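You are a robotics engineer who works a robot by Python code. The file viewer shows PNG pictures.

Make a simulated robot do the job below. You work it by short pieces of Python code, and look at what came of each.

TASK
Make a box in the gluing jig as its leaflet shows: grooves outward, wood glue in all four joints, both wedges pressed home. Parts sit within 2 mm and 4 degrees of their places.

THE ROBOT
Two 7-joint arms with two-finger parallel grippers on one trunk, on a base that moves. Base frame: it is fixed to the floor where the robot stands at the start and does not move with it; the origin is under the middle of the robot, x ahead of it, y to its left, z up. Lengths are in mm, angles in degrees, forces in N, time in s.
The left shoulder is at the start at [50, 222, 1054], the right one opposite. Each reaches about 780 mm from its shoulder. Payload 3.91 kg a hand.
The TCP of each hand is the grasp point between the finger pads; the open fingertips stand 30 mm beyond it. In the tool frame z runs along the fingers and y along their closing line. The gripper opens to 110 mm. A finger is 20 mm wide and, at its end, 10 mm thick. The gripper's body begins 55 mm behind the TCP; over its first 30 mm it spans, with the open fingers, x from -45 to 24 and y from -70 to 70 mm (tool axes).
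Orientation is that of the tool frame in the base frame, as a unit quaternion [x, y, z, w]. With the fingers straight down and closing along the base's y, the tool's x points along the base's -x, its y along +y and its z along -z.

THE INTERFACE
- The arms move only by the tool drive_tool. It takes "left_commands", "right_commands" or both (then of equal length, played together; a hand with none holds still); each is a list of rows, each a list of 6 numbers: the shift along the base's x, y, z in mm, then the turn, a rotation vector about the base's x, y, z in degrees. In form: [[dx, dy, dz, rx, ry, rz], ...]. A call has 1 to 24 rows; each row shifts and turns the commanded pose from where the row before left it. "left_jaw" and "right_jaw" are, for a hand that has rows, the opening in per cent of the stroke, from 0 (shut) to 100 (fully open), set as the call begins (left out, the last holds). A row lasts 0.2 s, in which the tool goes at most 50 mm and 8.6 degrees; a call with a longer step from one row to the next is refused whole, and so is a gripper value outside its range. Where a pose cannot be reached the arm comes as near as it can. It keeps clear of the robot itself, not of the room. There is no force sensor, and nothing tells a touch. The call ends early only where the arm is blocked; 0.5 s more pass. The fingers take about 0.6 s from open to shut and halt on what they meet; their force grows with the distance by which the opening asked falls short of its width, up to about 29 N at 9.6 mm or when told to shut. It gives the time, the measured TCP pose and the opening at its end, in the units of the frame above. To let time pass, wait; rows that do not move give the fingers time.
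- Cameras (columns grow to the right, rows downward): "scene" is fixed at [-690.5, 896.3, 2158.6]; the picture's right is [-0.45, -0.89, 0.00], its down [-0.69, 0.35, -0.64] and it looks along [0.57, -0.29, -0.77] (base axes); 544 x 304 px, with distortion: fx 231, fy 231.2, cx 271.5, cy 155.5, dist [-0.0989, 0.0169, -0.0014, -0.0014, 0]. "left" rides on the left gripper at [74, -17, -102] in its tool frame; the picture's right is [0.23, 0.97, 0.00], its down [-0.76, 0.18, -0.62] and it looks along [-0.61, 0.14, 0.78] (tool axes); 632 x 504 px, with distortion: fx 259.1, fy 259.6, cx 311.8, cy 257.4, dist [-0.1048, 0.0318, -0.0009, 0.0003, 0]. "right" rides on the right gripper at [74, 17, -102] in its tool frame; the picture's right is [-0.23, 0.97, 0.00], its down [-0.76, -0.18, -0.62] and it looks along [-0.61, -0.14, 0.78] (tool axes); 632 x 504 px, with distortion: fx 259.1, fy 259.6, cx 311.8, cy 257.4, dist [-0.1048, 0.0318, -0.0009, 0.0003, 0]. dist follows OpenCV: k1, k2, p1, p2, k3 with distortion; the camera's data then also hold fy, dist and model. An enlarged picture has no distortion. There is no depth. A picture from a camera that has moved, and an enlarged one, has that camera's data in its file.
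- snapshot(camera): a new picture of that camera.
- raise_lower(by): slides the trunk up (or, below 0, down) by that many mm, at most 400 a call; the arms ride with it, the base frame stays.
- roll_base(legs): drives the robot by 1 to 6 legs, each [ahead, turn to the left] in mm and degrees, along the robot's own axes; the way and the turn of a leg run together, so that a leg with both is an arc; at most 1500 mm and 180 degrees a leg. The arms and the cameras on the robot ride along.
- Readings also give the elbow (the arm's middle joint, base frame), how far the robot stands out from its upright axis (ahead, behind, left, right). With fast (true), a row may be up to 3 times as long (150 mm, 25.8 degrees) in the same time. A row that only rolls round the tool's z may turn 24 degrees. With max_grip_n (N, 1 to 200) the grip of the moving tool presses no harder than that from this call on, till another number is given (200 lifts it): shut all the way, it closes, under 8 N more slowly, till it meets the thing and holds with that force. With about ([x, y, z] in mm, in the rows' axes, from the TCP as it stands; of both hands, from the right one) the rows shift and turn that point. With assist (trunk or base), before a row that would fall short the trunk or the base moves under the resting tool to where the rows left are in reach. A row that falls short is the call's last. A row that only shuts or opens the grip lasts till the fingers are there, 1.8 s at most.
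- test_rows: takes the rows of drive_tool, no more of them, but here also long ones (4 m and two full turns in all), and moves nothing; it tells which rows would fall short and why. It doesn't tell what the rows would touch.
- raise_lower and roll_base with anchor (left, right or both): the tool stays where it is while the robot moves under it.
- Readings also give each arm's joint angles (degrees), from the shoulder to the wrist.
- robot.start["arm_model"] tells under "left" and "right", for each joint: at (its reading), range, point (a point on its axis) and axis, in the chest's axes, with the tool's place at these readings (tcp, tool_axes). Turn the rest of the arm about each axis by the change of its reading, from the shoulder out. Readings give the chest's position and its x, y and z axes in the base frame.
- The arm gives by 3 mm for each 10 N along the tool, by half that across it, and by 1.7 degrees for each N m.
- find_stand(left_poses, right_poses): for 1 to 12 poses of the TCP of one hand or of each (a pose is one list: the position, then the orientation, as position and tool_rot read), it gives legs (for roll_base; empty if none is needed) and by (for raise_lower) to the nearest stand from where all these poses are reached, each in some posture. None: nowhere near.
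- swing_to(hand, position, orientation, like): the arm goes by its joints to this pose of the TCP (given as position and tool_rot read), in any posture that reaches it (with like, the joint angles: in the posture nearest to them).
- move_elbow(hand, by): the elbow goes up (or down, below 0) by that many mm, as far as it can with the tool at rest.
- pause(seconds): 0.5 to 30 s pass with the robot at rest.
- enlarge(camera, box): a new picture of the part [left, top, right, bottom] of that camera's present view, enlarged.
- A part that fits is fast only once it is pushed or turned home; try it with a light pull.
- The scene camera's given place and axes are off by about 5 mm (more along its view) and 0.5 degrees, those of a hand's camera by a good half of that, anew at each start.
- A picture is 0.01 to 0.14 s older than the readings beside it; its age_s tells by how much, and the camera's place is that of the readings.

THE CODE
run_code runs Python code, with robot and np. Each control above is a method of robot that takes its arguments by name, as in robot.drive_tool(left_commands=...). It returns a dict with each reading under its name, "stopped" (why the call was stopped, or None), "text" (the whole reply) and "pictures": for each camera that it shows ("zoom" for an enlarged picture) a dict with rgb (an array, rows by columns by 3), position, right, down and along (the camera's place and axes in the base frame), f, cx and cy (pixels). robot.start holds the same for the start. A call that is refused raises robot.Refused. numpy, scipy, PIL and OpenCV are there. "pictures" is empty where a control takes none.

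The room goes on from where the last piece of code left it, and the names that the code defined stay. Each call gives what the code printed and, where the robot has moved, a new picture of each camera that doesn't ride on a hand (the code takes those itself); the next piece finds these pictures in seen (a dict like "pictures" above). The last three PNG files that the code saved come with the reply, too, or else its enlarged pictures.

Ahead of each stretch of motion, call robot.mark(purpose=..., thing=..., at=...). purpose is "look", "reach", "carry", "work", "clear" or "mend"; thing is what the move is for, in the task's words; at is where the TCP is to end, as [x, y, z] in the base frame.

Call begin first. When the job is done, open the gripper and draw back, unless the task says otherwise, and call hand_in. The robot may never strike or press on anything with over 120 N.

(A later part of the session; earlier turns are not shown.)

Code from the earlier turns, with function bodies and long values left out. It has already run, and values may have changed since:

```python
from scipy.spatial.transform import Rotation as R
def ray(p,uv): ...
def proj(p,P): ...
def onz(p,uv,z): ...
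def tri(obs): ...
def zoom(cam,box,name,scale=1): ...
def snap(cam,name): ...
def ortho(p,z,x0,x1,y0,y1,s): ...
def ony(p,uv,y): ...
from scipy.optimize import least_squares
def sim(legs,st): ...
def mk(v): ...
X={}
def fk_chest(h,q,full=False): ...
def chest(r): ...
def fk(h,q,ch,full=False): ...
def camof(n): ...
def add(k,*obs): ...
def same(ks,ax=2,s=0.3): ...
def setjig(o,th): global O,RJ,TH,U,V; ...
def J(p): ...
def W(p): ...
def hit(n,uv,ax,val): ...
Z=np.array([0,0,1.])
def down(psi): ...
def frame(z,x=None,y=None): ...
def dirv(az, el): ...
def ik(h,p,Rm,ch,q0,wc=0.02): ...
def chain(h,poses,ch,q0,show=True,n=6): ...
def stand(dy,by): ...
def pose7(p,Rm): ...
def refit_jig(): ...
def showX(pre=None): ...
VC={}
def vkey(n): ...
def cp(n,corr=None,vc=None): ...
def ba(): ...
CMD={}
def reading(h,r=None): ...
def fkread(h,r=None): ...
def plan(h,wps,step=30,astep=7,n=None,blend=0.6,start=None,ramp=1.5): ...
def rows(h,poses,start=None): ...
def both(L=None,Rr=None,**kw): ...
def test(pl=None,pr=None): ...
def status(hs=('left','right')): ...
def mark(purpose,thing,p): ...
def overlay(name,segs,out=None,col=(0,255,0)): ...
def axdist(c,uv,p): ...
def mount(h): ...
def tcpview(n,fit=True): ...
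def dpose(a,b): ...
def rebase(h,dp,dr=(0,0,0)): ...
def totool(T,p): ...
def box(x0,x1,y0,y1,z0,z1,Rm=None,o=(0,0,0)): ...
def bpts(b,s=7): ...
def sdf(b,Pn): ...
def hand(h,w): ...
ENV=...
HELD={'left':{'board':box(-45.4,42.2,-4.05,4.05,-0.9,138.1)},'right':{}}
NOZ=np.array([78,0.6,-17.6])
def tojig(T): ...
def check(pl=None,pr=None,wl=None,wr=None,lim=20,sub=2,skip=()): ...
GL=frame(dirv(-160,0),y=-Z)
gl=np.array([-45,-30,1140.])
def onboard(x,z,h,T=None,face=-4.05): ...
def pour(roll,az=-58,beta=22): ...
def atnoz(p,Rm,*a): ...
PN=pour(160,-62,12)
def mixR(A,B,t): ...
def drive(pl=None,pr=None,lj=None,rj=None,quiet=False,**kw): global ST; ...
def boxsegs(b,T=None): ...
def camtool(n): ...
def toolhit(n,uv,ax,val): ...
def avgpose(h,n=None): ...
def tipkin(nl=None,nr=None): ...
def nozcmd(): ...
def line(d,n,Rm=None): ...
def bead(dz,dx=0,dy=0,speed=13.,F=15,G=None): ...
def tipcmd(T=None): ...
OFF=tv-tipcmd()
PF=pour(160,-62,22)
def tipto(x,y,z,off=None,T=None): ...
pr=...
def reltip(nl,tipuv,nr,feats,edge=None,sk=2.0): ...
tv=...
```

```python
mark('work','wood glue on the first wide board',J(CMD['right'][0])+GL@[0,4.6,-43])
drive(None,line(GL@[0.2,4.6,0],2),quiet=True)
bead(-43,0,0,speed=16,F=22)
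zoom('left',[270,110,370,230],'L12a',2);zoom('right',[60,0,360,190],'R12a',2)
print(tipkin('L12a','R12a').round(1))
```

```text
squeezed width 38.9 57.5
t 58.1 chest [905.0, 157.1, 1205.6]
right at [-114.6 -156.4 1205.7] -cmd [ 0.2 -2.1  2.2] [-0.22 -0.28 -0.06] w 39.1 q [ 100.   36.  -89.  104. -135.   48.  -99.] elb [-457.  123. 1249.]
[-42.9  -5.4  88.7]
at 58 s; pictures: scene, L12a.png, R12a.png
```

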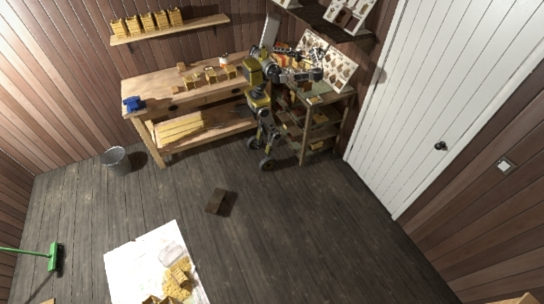

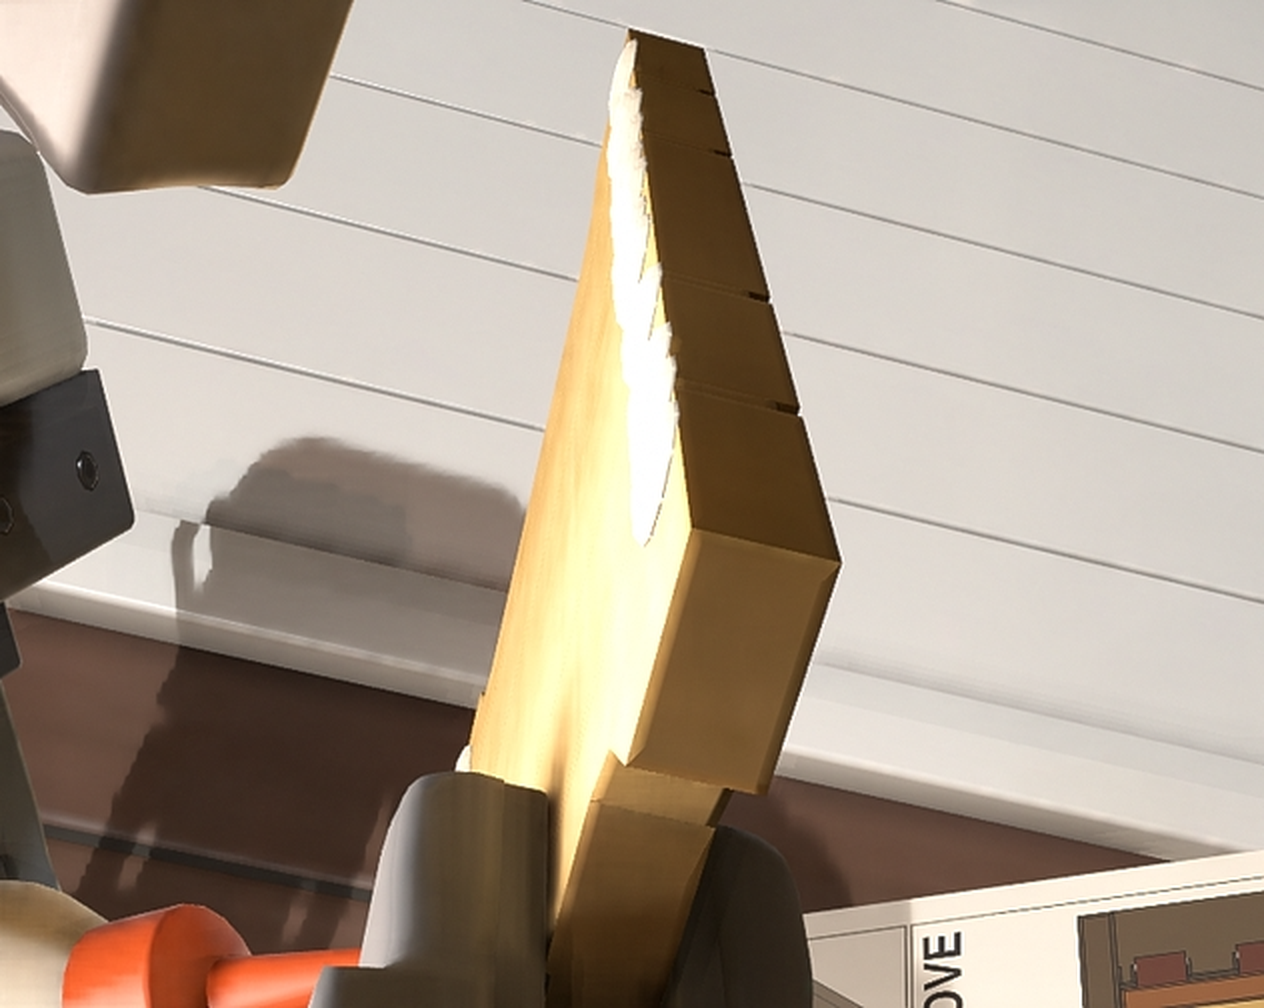

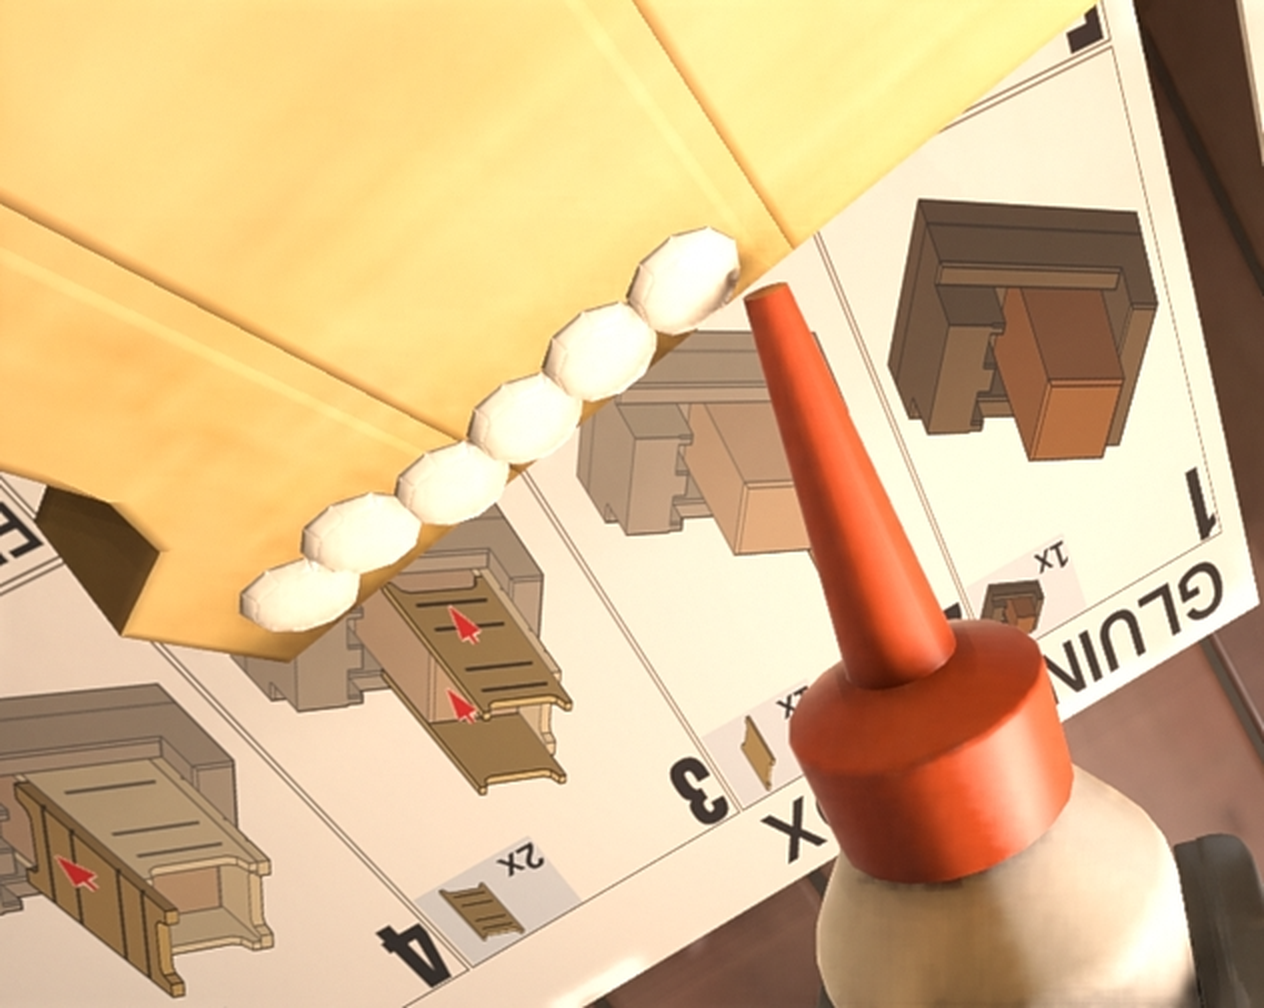

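```python
check(None,line(GL@[0.4,-1,-79],4))
mark('work','wood glue on the first wide board',J(CMD['right'][0])+GL@[0,0,-79])
bead(-79,0.4,-1.0,speed=16.5,F=22)
zoom('right',[0,0,360,220],'R13a',2)
print(tipkin(None,'R13a').round(1))
```

```text
clearance [((-0.6, 3.5), ('R:noztip', 'L:board')), ((4.5, 0.5), ('R:cam', 'L:board')), ((5.9, 0.5), ('R:noz', 'L:board')), ((11.5, 4.0), ('R:cam', 'L:base-1')), ((13.0, 4.0), ('R:cam', 'L:fin-1')), ((14.9, 3.0), ('R:cam', 'L:tip-1'))]
squeezed width 38.7 63.4
t 63.9 chest [905.1, 157.1, 1205.6]
right at [ -40.5 -128.1 1206.1] -cmd [ 0.3 -1.2  1.6] [-0.22 -0.28 -0.06] w 39.3 q [  99.   24.  -88.  103. -141.   57.  -90.] elb [-400.   96. 1252.]
[-43.9  -6.    8.7]
at 64 s; pictures: scene, R13a.png
```

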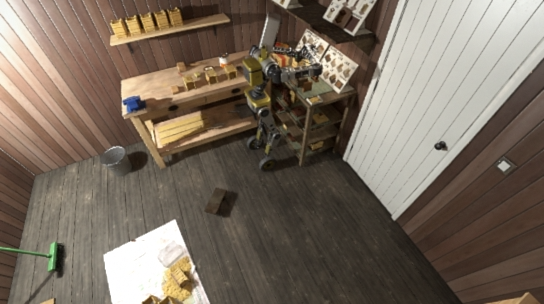

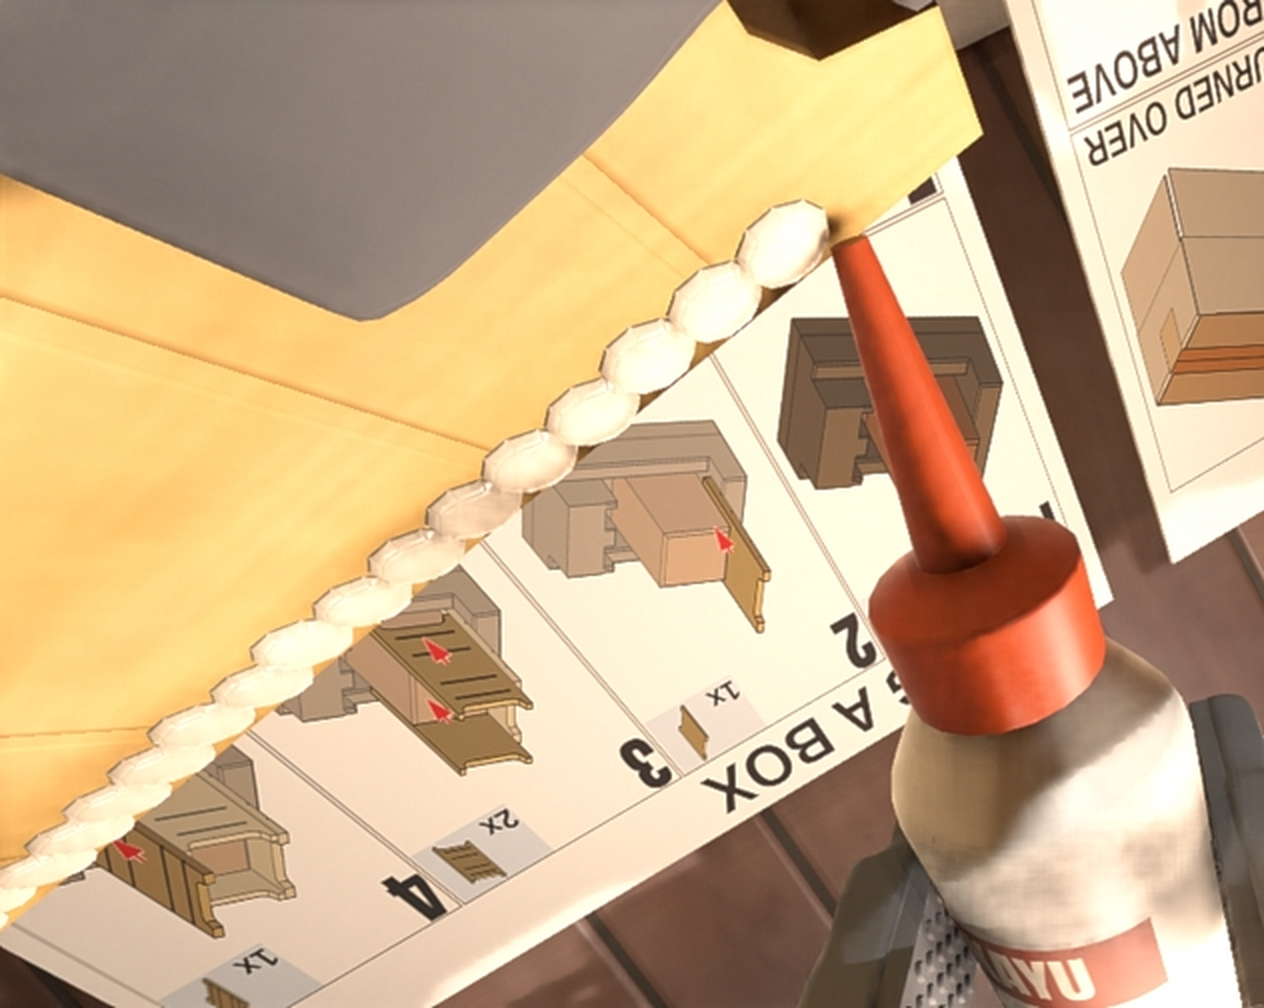

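```python
c=camtool('R13a');d=ray(c,(849,240));t=(NOZ-c['position'])@d;print('tip in tool',(c['position']+d*t).round(1))
rebase('left',(1.5,-2.0,-1.2),(0,-0.25,0))
n0=nozcmd();RW=pour(55,-50,12);rw=np.array([-235,-20,1200.])
Rw=[atnoz(n0+[-4,2,22],PF,12),atnoz(n0+[-70,40,60],pour(135,-58,18)),(rw,RW)]
pr=plan('right',Rw,step=35,astep=7.5)
A0=down(90)
Lw=[((10,-5,1168),mixR(GL,A0,.45)),((50,3,1160),mixR(GL,A0,.97)),((42.5,1.6,1118),A0,18)]
pl=[CMD['left']]*5+plan('left',Lw,step=30,astep=7.2);print(len(pl),len(pr))
pr=pr+[pr[-1]]*(len(pl)-len(pr))
check(pl,pr,lim=25);test(pl,pr)
```

```text
tip in tool [ 77.9   0.7 -17.6]
22 18
clearance [((1.4, 0.5), ('R:noztip', 'L:board')), ((2.0, 19.5), ('L:board', 'core')), ((3.2, 0.5), ('L:board', 'R:noztip')), ((3.9, 18.5), ('L:wrist', 'upper')), ((7.4, 0.5), ('L:board', 'R:noz')), ((7.4, 0.5), ('R:noz', 'L:board')), ((9.1, 0.5), ('R:cam', 'L:board')), ((9.3, 0.5), ('L:board', 'R:cam')), ((9.9, 22.0), ('L:board', 'fence')), ((15.4, 0.5), ('L:base-1', 'R:cam')), ((15.5, 0.5), ('R:cam', 'L:base-1')), ((16.0, 0.5), ('R:cam', 'L:fin-1')), ((16.1, 0.5), ('L:fin-1', 'R:cam')), ((18.2, 0.5), ('L:tip-1', 'R:cam'))]
22 rows: every row is in reach
at 64 s; pictures: scene
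```

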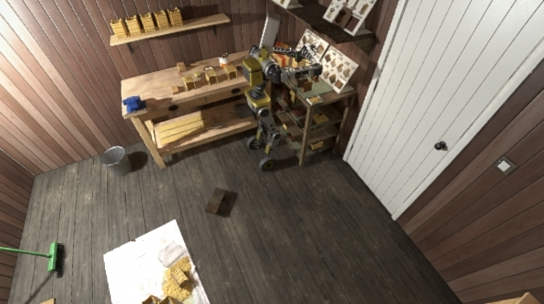

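```python
Lw=[((25,5,1166),mixR(GL,A0,.45)),((66,16,1158),mixR(GL,A0,.95)),((56,6,1132),A0,20),((44,1.6,1119),A0,12)]
pl=[CMD['left']]*4+plan('left',Lw,step=30,astep=7.2);print(len(pl))
pr=plan('right',Rw,step=35,astep=7.5);pr=pr+[pr[-1]]*(len(pl)-len(pr))
check(pl,pr,lim=15);test(pl,pr)
mark('carry','first wide board',(44,1.6,1119))
drive(pl,pr)
snap('left','L14');snap('right','R14')
```

```text
21
clearance [((1.4, 0.5), ('R:noztip', 'L:board')), ((3.2, 0.5), ('L:board', 'R:noztip')), ((4.7, 21.0), ('L:board', 'core')), ((7.4, 0.5), ('L:board', 'R:noz')), ((7.4, 0.5), ('R:noz', 'L:board')), ((9.1, 0.5), ('R:cam', 'L:board')), ((9.3, 0.5), ('L:board', 'R:cam')), ((10.9, 21.0), ('L:board', 'fence'))]
21 rows: every row is in reach
t 68.5 chest [904.6, 156.8, 1201.4]
left at [  42.7    3.7 1117.8] -cmd [-1.3  2.1 -1.2] [ 0.16  0.16 -0.21] w 6.5 q [ 110.   35.  -95.  102.  -73.   93. -114.] elb [ 300.  141. 1287.]
right at [-234.3  -21.1 1202.4] -cmd [ 0.7 -1.1  2.4] [0.01 0.02 0.  ] w 39.4 q [  71.   76.  -59.  135. -124.   30.  -16.] elb [-584.  281. 1182.]
at 69 s; pictures: scene, L14.png, R14.png
```

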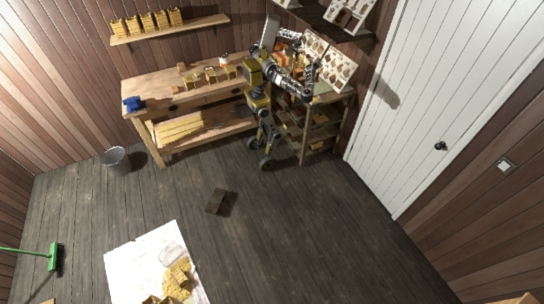

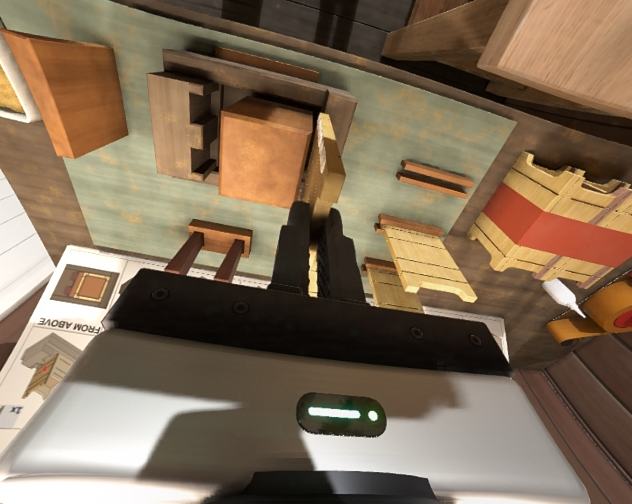

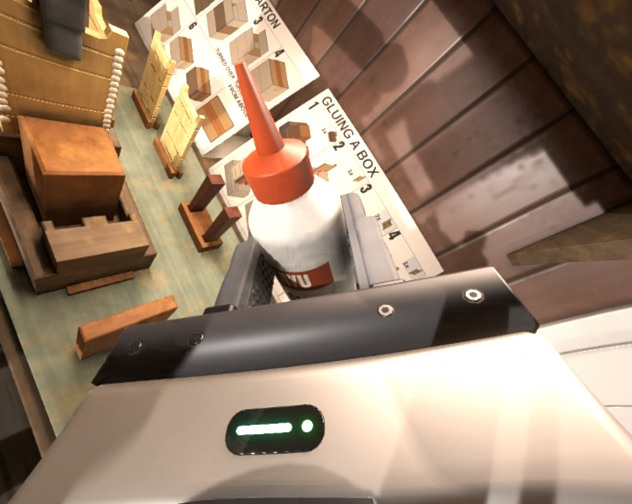

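```python
zoom('left',[140,35,375,225],'L14a',2)
zoom('left',[285,75,365,165],'L14b',2)
zoom('right',[0,0,190,300],'R14a',2)
```

```text
at 69 s; pictures: L14a.png, L14b.png, R14a.png
```

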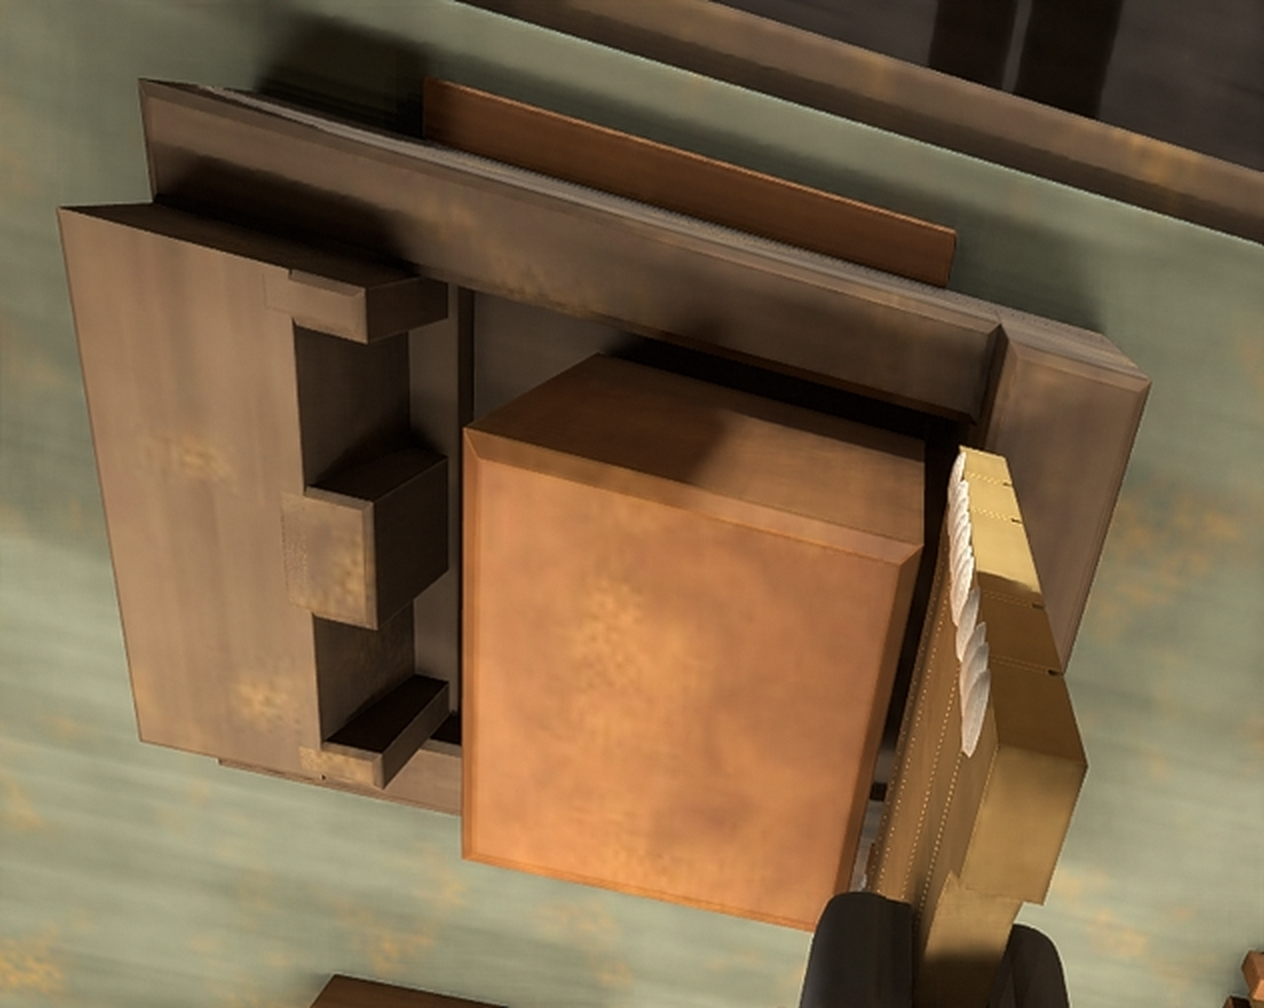

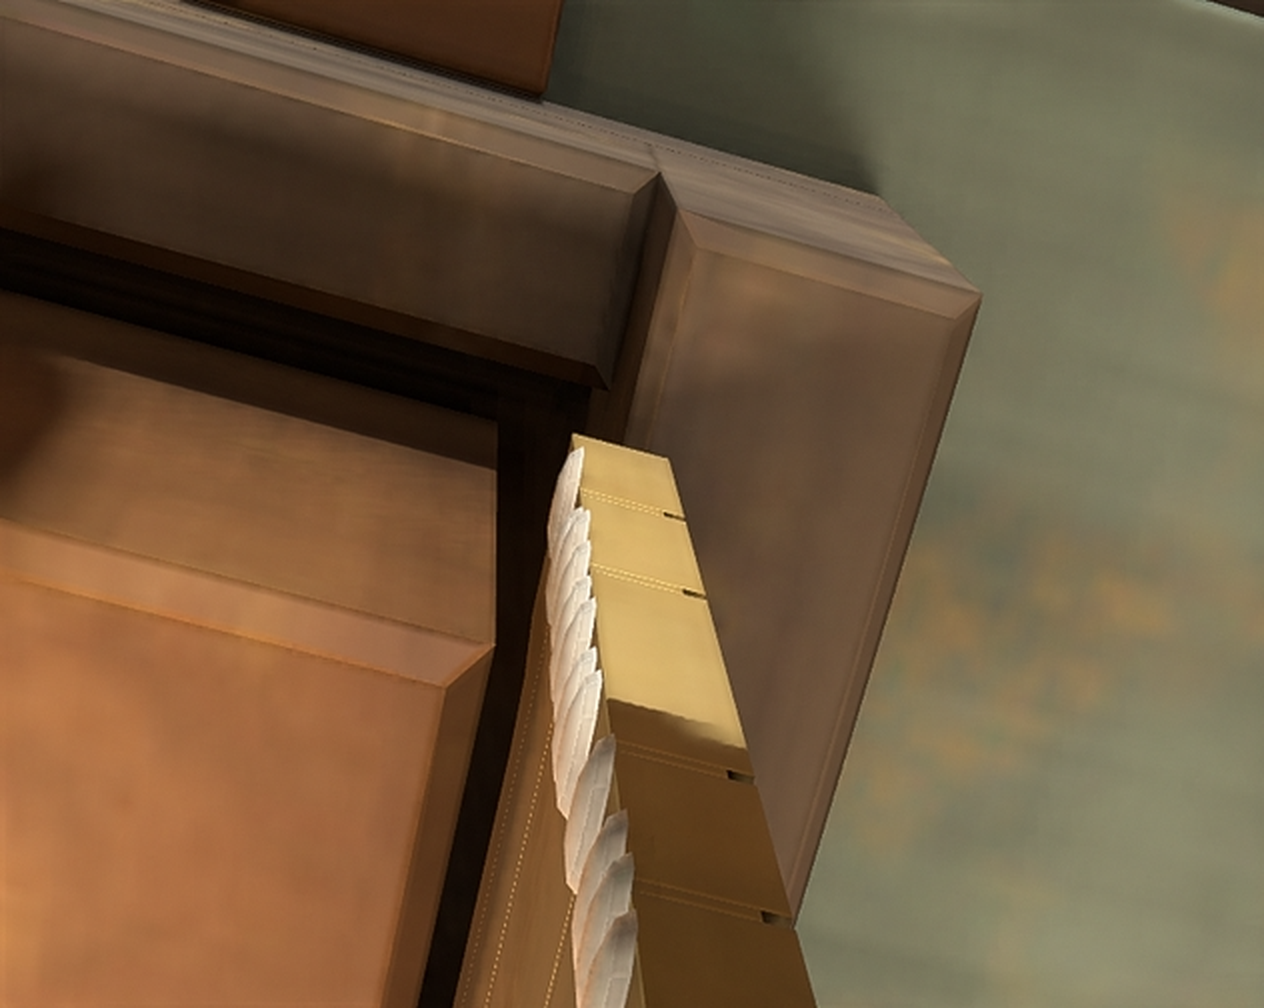

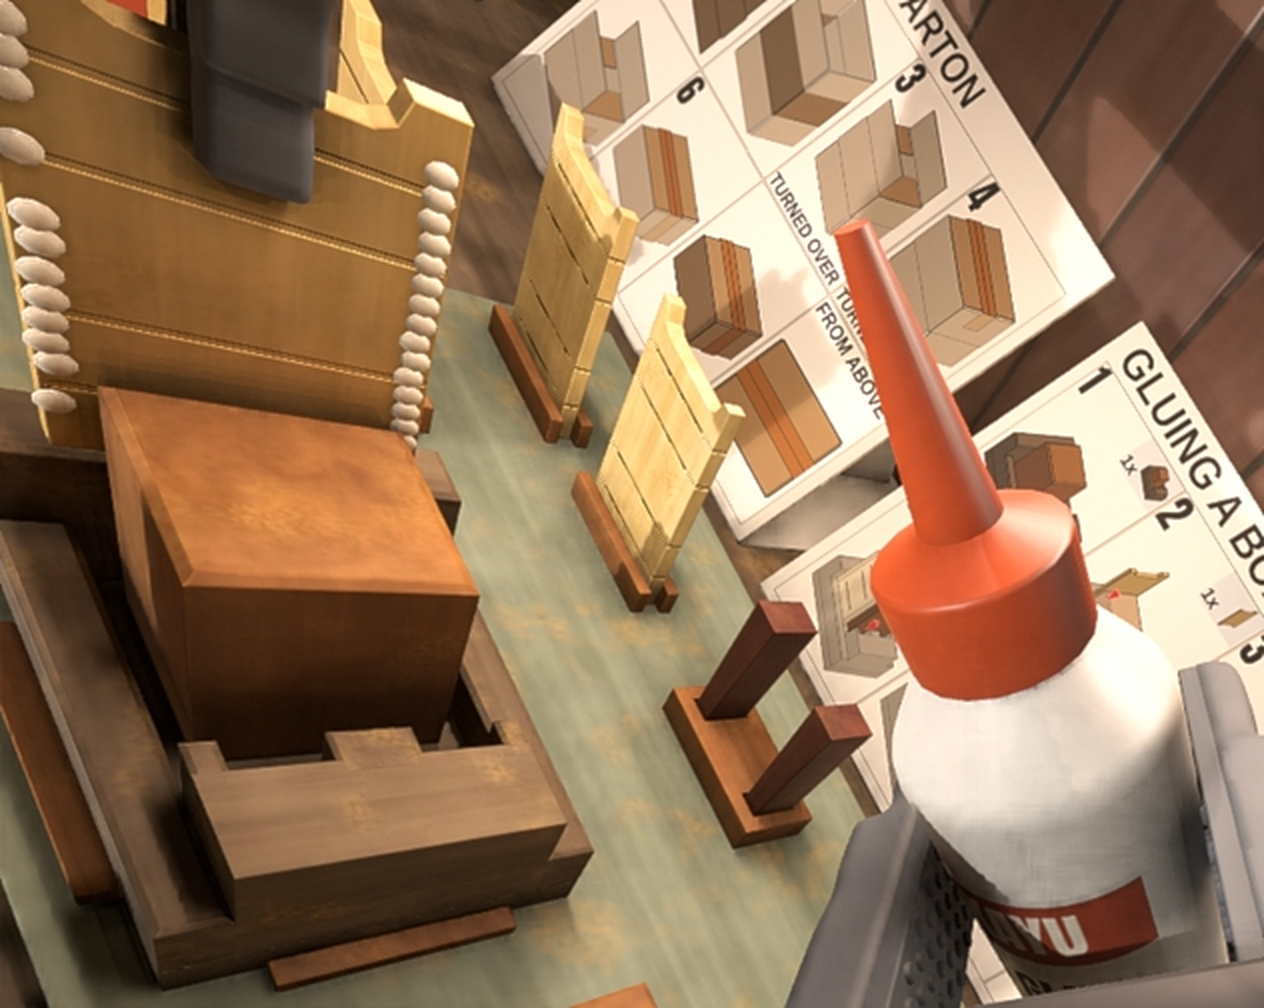

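```python
add('core_f-',('L14a',(464,428)),('R14a',(185,587)));add('core_f+',('L14a',(923,546)),('L14b',(495,646)),('R14a',(98,386)));add('core_b-',('L14a',(462,859)),('R14a',(478,597)))
add('wb_f-',('L14a',(57,207)),('R14a',(232,878)));add('wb_b-',('L14a',(139,741)),('R14a',(565,823)));add('wb_f+',('L14a',(365,287)))
add('wb_mid_f',('L14a',(374,502)));add('wb_mid_b',('L14a',(379,629)));add('wb_b+',('L14a',(384,789)))
add('fence_f+',('L14a',(1152,383)),('L14b',(982,294)));add('fence_f-',('L14b',(679,209)));add('rail_f+',('L14b',(660,171)));add('rail_f-',('L14a',(138,78)),('R14a',(151,935)))
add('base_f+',('L14b',(876,194)));add('base_f-',('R14a',(163,988)));add('wh_f-',('R14a',(736,847)),('L14a',(335,975)))
add('rail_in2',('L14b',(610,390)))
add('w1top_f-',('R14a',(829,741)));add('w1top_b-',('R14a',(871,737)));add('w2top_f-',('R14a',(775,635)));add('w2top_b-',('R14a',(816,633)));add('w2top_f+',('R14a',(760,601)));add('w1top_f+',('R14a',(814,707)))
ba();refit_jig();showX(('core','wb','fence','rail','base'))
TL=tojig(tcpview('L14a'));print('tcp',TL[0].round(1),dpose(tcpview('L14a'),CMD['left']))
zb=TL[0][2]-138.3
print('board bottom',zb.round(1),hit('L14b',(572,432),2,zb),hit('L14b',(668,458),2,zb))
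print('board top',hit('L14a',(1087,766),2,zb+139),hit('L14a',(996,742),2,zb+139),hit('L14a',(1045,905),2,zb+139))
zr=J(X['rail_f+'])[2];zf=J(X['fence_f+'])[2]
print('rail inner',hit('L14b',(610,390),2,zr),hit('L14b',(200,283),2,zr),'fence inner',hit('L14b',(622,440),2,zf),hit('L14b',(679,209),2,zf))
print('floor',hit('L14a',(598,353),1,35.3),hit('L14b',(497,415),1,35.3),hit('L14a',(447,320),0,-62.5),hit('L14a',(447,570),0,-62.5),hit('L14a',(447,457),0,-62.5))
print('ridge',[hit('L14a',uv,2,908) for uv in [(458,300),(474,300),(455,420),(470,420),(410,400),(413,620)]])
print('slot top',[hit('L14a',uv,2,969.5) for uv in [(292,317),(304,490),(312,612),(322,741),(364,344)]])
```

```text
cost 155.9 n 380 sd [0.59 0.62 0.76 0.07 0.07 0.09 0.45 0.46 0.85 0.06 0.06 0.08]
jig [ 967.38 -270.96    0.  ] -2.12
left [-0.52 -1.3  -5.56 -0.16 -0.04 -0.12]
right [ 2.93  0.52 -0.24 -0.   -0.23  0.34]
scene [ 4.59 -1.1   5.23 -0.04  0.6   0.19]
core_f- [ -35.4   35.4 1007.7] [('L1a', 0.2), ('R1a', 0.4), ('S1b', 2.5), ('s0', 4.9), ('R2c', 0.4), ('L2a', 0.1), ('R3b', 0.3), ('L14a', 0.1), ('R14a', 0.4)]
core_f+ [  35.4   35.3 1007.9] [('L1a', 0.2), ('R1a', 0.2), ('s0', 0.3), ('R2c', 0.5), ('L2a', 0.4), ('L14a', 0.1), ('L14b', 0.1), ('R14a', 0.1)]
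core_b- [ -35.3  -35.6 1007.3] [('L1a', 0.3), ('R1a', 0.1), ('S1b', 2.2), ('R2c', 0.2), ('L2a', 0.2), ('R3b', 0.2), ('R4b', 0.2), ('L14a', 0.3), ('R14a', 0.4)]
core_b+ [  35.3  -35.  1008. ] [('L1a', 0.1), ('R1a', 0.7), ('S1b', 1.1), ('s0', 1.3), ('L2a', 0.3)]
wb_f- [-109.5   44.4  970.4] [('L1a', 0.2), ('R1a', 0.2), ('S1b', 0.9), ('R2c', 0.5), ('L2a', 0.3), ('R3b', 0.3), ('L14a', 0.2), ('R14a', 0.2)]
wb_b- [-109.7  -44.3  970.6] [('L1a', 0.1), ('R1a', 0.4), ('S1b', 2.7), ('R2c', 0.3), ('L2a', 0.2), ('R3b', 0.3), ('R4b', 0.2), ('L14a', 0.4), ('R14a', 0.2)]
wb_f+ [-62.3  44.4 970.1] [('L1a', 0.2), ('R1a', 0.3), ('L14a', 0.3)]
wb_mid_f [-62.3  11.2 969.1] [('L1a', 0.4), ('R1a', 0.2), ('R2c', 0.1), ('L14a', 0.2)]
wb_mid_b [-62.1 -11.3 969.3] [('L1a', 0.1), ('R1a', 0.4), ('R2c', 0.0), ('L14a', 0.1)]
wb_b+ [-62.4 -44.3 969.1] [('L1a', 0.2), ('R1a', 0.1), ('L14a', 0.1)]
fence_f+ [ 69.8  61.4 968.9] [('L1a', 0.2), ('R1a', 0.1), ('R2c', 0.2), ('L2a', 0.0), ('L14a', 0.2), ('L14b', 0.2)]
fence_f- [ 44.3  61.5 968.9] [('L1a', 0.2), ('R1a', 0.2), ('L14b', 0.1)]
rail_f- [-109.3   61.8  939.2] [('L1a', 0.1), ('R1a', 0.7), ('L14a', 0.1), ('R14a', 0.3)]
rail_f+ [ 43.9  61.5 939.3] [('L1a', 0.4), ('R1a', 0.3), ('L14b', 0.2)]
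rail_in+ [ 43.   44.9 940.5] [('L1a', 0.2), ('R1a', 0.3)]
base_f- [-109.3   61.5  893.9] [('L1a', 0.2), ('R1a', 0.1), ('R14a', 0.0)]
base_f+ [ 69.3  61.6 894.2] [('L1a', 0.2), ('R1a', 0.3), ('L14b', 0.1)]
tcp [  43.7    2.7 1117.1] (array([-0.5,  0.7, -1.9]), array([ 0.02,  0.15, -0.11]))
board bottom 978.8 [ 39.2  45.9 978.8] [ 47.2  45.8 978.8]
board top [  47.8   45.  1117.8] [  39.7   45.2 1117.8] [  48.1   31.7 1117.8]
rail inner [ 44.1  44.3 939.3] [  5.8  44.  939.3] fence inner [ 44.   44.8 968.9] [ 44.3  61.5 968.9]
floor [-35.2  35.3 910.6] [ 35.4  35.3 907.1] [-62.5  35.9 923.3] [-62.5 -11.4 924. ] [-62.5  11.3 923.6]
ridge [array([-64.7,  37.7, 908. ]), array([-61.5,  38.4, 908. ]), array([-65.4,  15.3, 908. ]), array([-62.2,  16.1, 908. ]), array([-74.9,  17. , 908. ]), array([-75.2, -29.6, 908. ])]
slot top [array([-74.4,  37.3, 969.5]), array([-74.4,  10.6, 969.5]), array([-74.4, -10.9, 969.5]), array([-74.2, -36.5, 969.5]), array([-62.7,  36.1, 969.5])]
at 69 s; pictures: none, as the robot has not moved
```

```python
def rel(h,wps,step=8,dr=None,**kw):
    p,Rm=tojig(CMD[h]);R2=Rm if dr is None else R.from_rotvec(dr,degrees=True).as_matrix()@Rm
    return plan(h,[(p+np.array(w,float),R2) for w in wps],step=step,**kw)
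pl=rel('left',[(-3.8,-1.6,-3),(-3.8,-1.6,-7)],step=4,dr=[-0.25,-0.15,0.1],ramp=1)
mark('carry','first wide board',J(pl[-1][0]));drive(pl)
zoom('left',[285,75,365,165],'L15b',2)
```

```text
t 69.6 chest [904.4, 156.7, 1201.4]
left at [  39.6    1.2 1111.4] -cmd [-0.8  0.8 -0.6] [ 0.17 -0.09 -0.15] w 6.5 q [ 109.   34.  -95.  102.  -74.   92. -113.] elb [ 295.  131. 1285.]
at 70 s; pictures: scene, L15b.png
```

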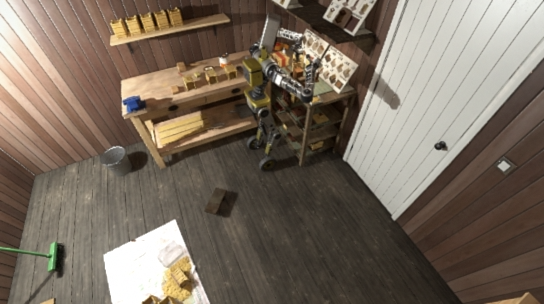

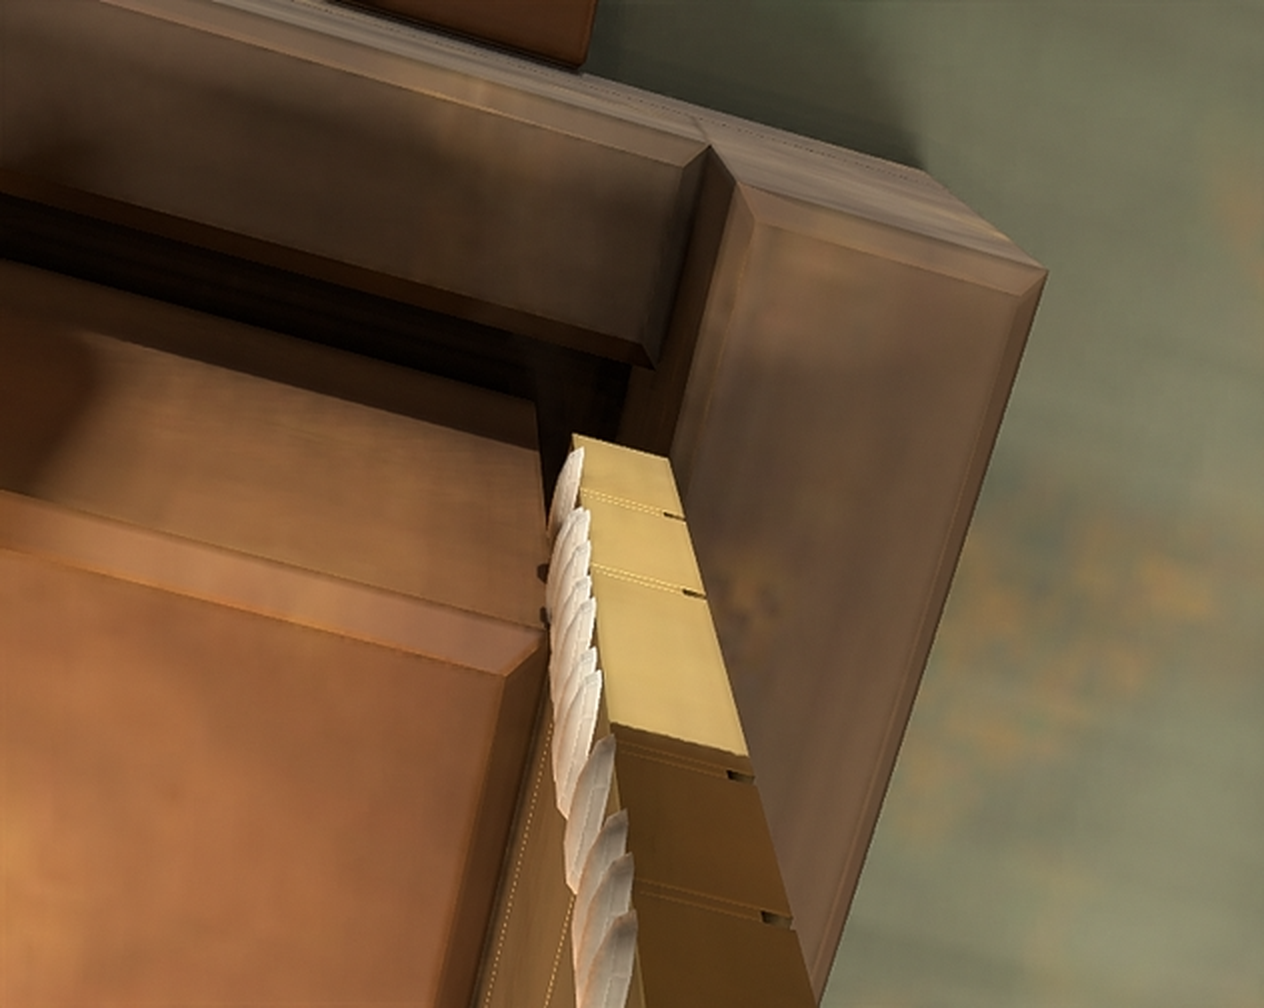

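```python
def loc(obs,show=True):
    """obs: list of (picture, key or jig point, uv) of one view"""
    n0=obs[0][0];k=vkey(n0)
    def f(v):
        o=list(v/np.array([1.]*3+[.12]*3))
        for n,key,uv in obs:
            c=cp(n,None,{k:v});x=X[key] if isinstance(key,str) else W(key)
            o+=list((proj(c,x)-uv)/c['f']*((x-c['position'])@c['along'])/.2)
        return np.array(o)
    s=least_squares(f,np.zeros(6));VC[k]=s.x;h=camof(n0)
    if show:print('loc max res mm',(np.abs(s.fun[6:]).max()*.2).round(2),'tcp',J(tcpview(n0)[0]).round(1),'-cmd',*dpose(tcpview(n0),CMD[h]))
    return tojig(tcpview(n0))
TL=loc([('L15b','core_f+',(548,628)),('L15b','fence_f+',(1049,270)),('L15b','fence_f-',(736,182)),('L15b','rail_f+',(709,145)),('L15b','base_f+',(922,168)),('L15b',(44.1,44.3,939.3),(655,369))])
zb=TL[0][2]-138.3;print('board bottom',hit('L15b',(572,432),2,zb),hit('L15b',(668,458),2,zb))
```

```text
loc max res mm 0.24 tcp [  39.8   -0.3 1110.8] -cmd [-0.6 -0.7 -1.2] [ 0.13 -0.01 -0.14]
board bottom [ 35.9  42.6 972.5] [ 43.9  42.6 972.5]
at 70 s; pictures: none, as the robot has not moved
```

```python
pl=rel('left',[(-0.15,1.0,-29)],step=7,ramp=1)
mark('carry','first wide board',J(pl[-1][0]));drive(pl)
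zoom('left',[285,65,375,165],'L16b',2)
```

```text
t 71.1 chest [904.4, 156.8, 1201.4]
left at [  40.9    3.3 1082.3] -cmd [ 0.7  1.9 -0.7] [ 0.25 -0.01 -0.15] w 6.5 q [ 106.   35.  -97.  104.  -77.   89. -112.] elb [ 300.  130. 1271.]
at 71 s; pictures: scene, L16b.png
```

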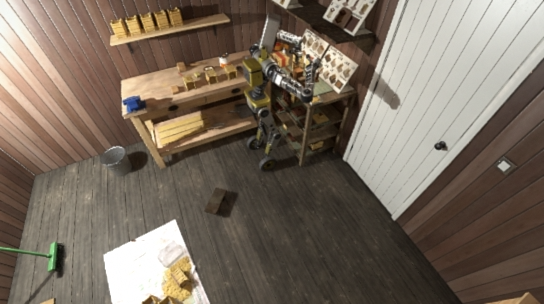

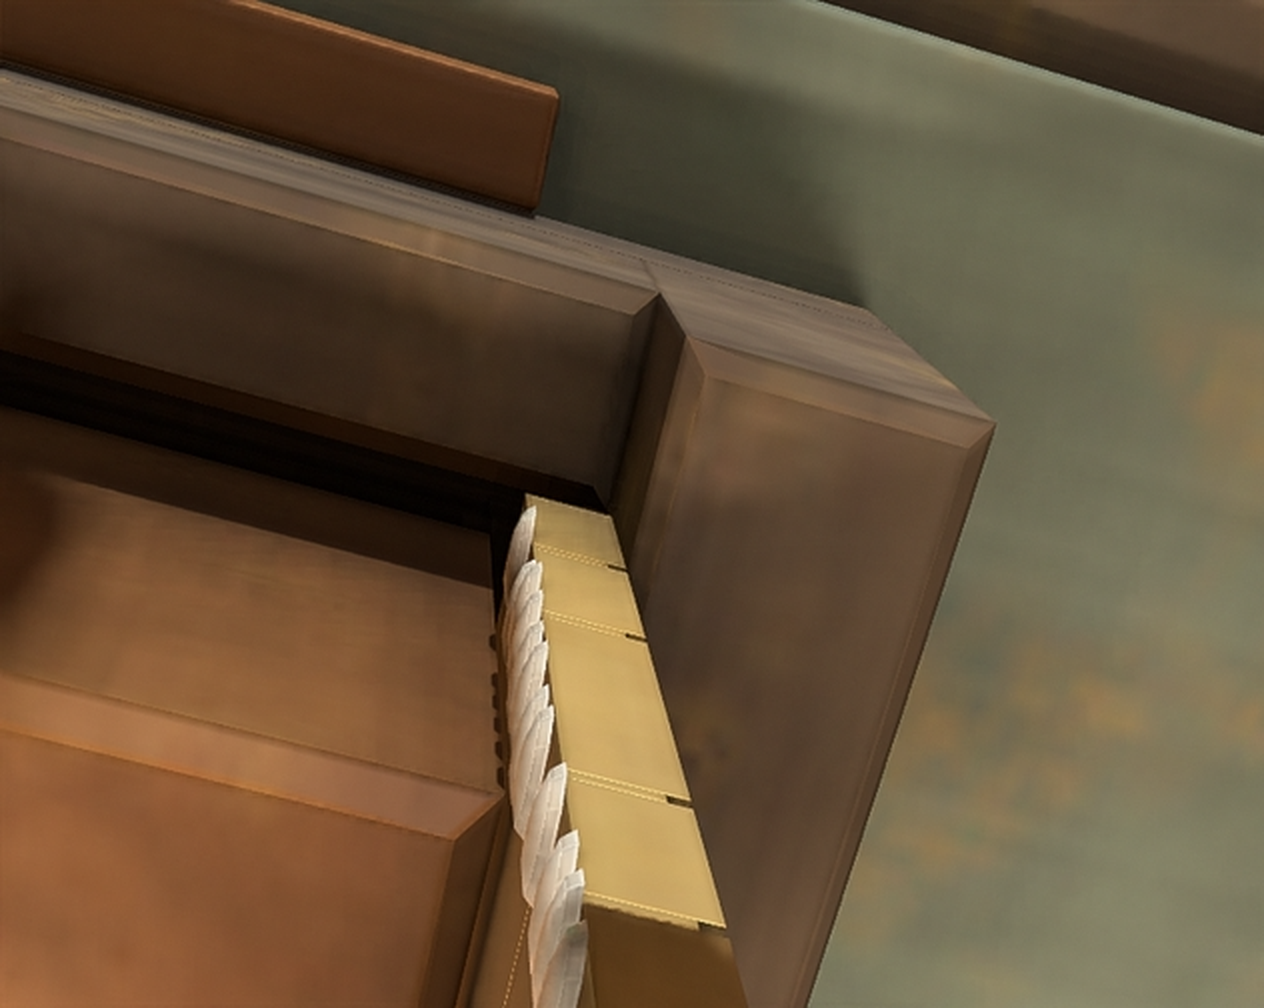

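```python
TL=loc([('L16b','core_f+',(502,793)),('L16b','fence_f+',(996,424)),('L16b','fence_f-',(691,335)),('L16b','rail_f+',(661,292)),('L16b','base_f+',(867,308))])
zb=TL[0][2]-138.3;print('board bottom',hit('L16b',(525,492),2,zb),hit('L16b',(612,516),2,zb))
print(toolhit('L16b',(525,492),2,138.3).round(2),toolhit('L15b',(572,432),2,138.3).round(2))
print('floor',hit('L16b',(489,532),1,35.35),hit('L15b',(535,401),1,35.35))
```

```text
loc max res mm 0.15 tcp [  40.4    1.8 1082.7] -cmd [ 0.2  0.4 -0.3] [ 0.1   0.15 -0.22]
board bottom [ 35.9  44.7 944.4] [ 44.   44.6 944.4]
[ 43.17  -4.52 138.3 ] [ 43.13  -4.18 138.3 ]
floor [ 35.2  35.4 910.6] [ 35.5  35.4 910.8]
at 71 s; pictures: none, as the robot has not moved
```

```python
pl=rel('left',[(-0.3,-0.6,-5),(-0.3,-0.7,-34.5)],step=6,ramp=1)
mark('carry','first wide board',J(pl[-1][0]));drive(pl)
zoom('left',[265,55,395,215],'L17b',2);zoom('right',[0,0,190,300],'R17a',2)
```

```text
t 72.8 chest [904.7, 157.2, 1201.5]
left at [  39.7    0.8 1049.2] -cmd [-0.2  0.1  0.7] [ 0.17 -0.09 -0.15] w 6.5 q [ 103.   34.  -99.  104.  -80.   86. -112.] elb [ 298.  125. 1256.]
at 73 s; pictures: scene, L17b.png, R17a.png
```

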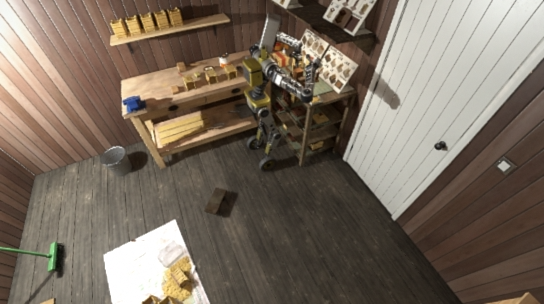

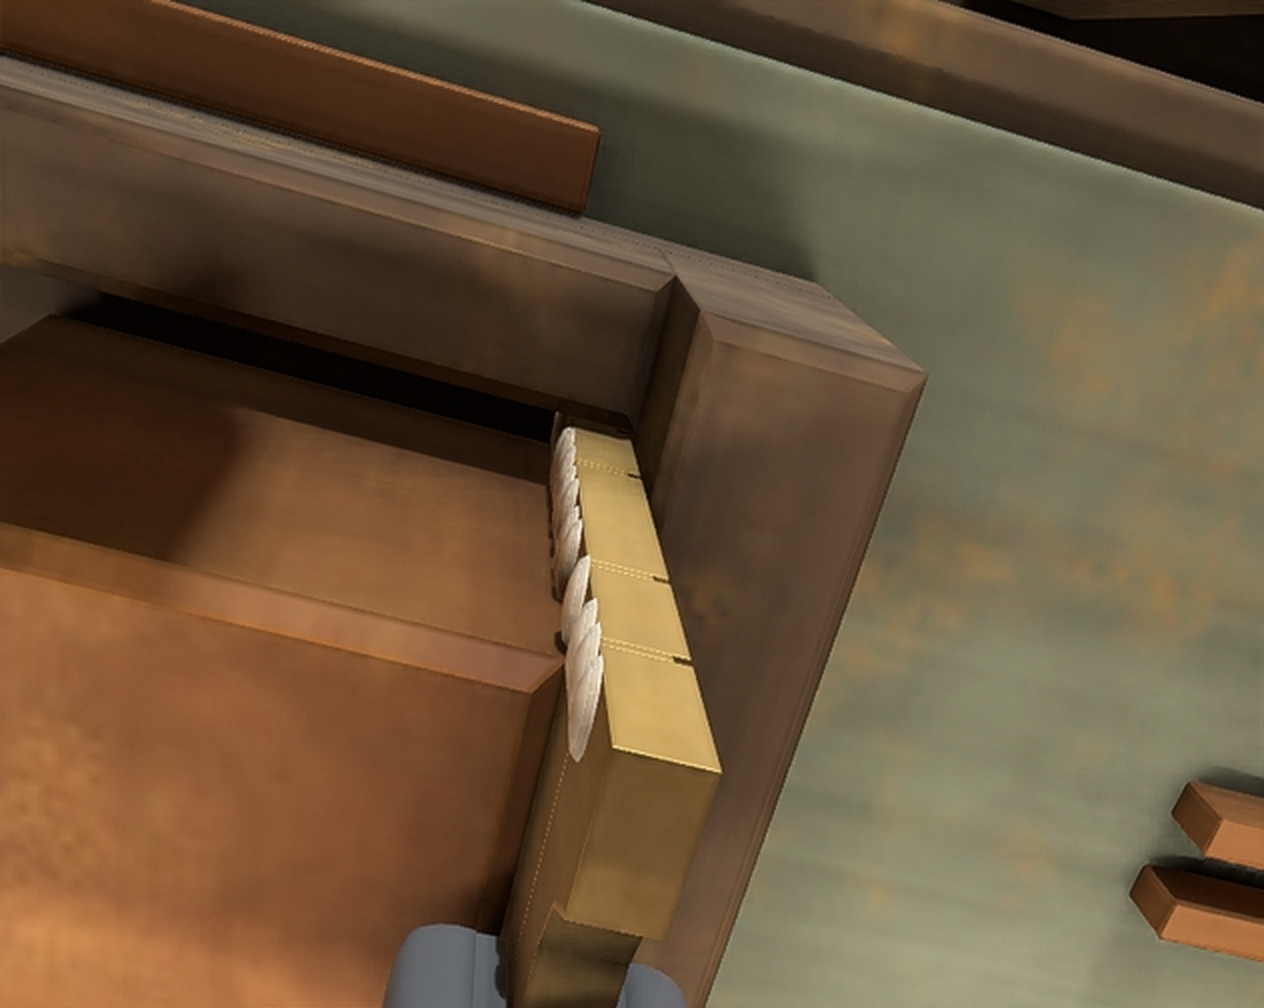

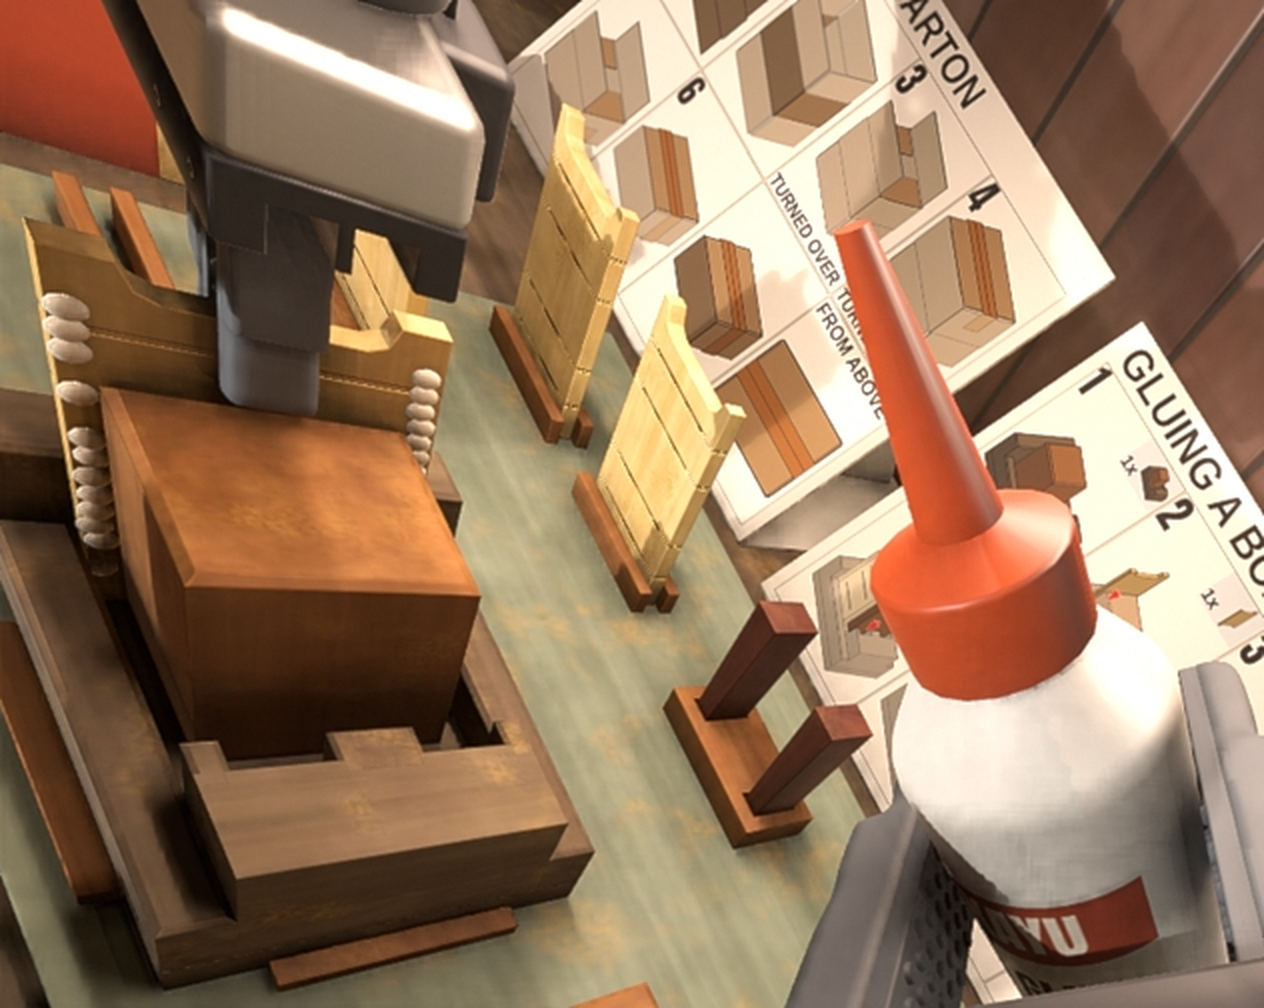

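```python
TL=loc([('L17b','core_f+',(567,656)),('L17b','fence_f+',(929,374)),('L17b','fence_f-',(700,306)),('L17b','rail_f+',(677,275)),('L17b','base_f+',(817,281))])
print('A top',hit('R17a',(24,217),0,35.7),hit('R17a',(452,341),0,35.7),hit('L17b',(721,772),0,44),hit('L17b',(612,746),2,TL[0][2]+.7))
ENV['A']=box(35.7,43.9,-43.8,43.8,911,1050);HELD['left']={};MZ=894;FZ=911
b4=np.mean([J(X[k]) for k in ('B4_hL_f-','B4_hL_b-','B4_hR_f+','B4_hR_b+')],0);print(b4.round(1))
g4=np.r_[b4[:2],b4[2]-1.5]
mark('clear','first wide board',J(CMD['left'][0])+[0,0,50])
drive([CMD['left']],lj=30)
p=J(CMD['left'][0])
pl=plan('left',[(p+[0,0,48],down(90),18),((78,-120,1108),down(155)),(g4+[0,0,52],down(180)),(g4,down(180),16)],step=35,blend=.5)
check(pl,lim=12);test(pl)
```

```text
loc max res mm 0.24 tcp [  39.5    0.2 1049.5] -cmd [-0.5 -0.5  1. ] [ 0.08 -0.11 -0.09]
A top [  35.7   43.2 1056.9] [  35.7  -45.6 1050.5] [  44.    41.9 1048. ] [  35.5   42.7 1050.2]
[  89.4 -165.  1032.7]
t 73.5 chest [904.6, 156.9, 1201.4]
left at [  39.5    1.5 1046.7] -cmd [-0.4  0.8 -1.8] [ 0.17 -0.09 -0.15] w 33.3 q [ 102.   34.  -99.  104.  -81.   86. -112.] elb [ 298.  123. 1254.]
clearance [((11.3, 0.5), ('L:tip-1', 'core'))]
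21 rows: every row is in reach
at 73 s; pictures: scene
```

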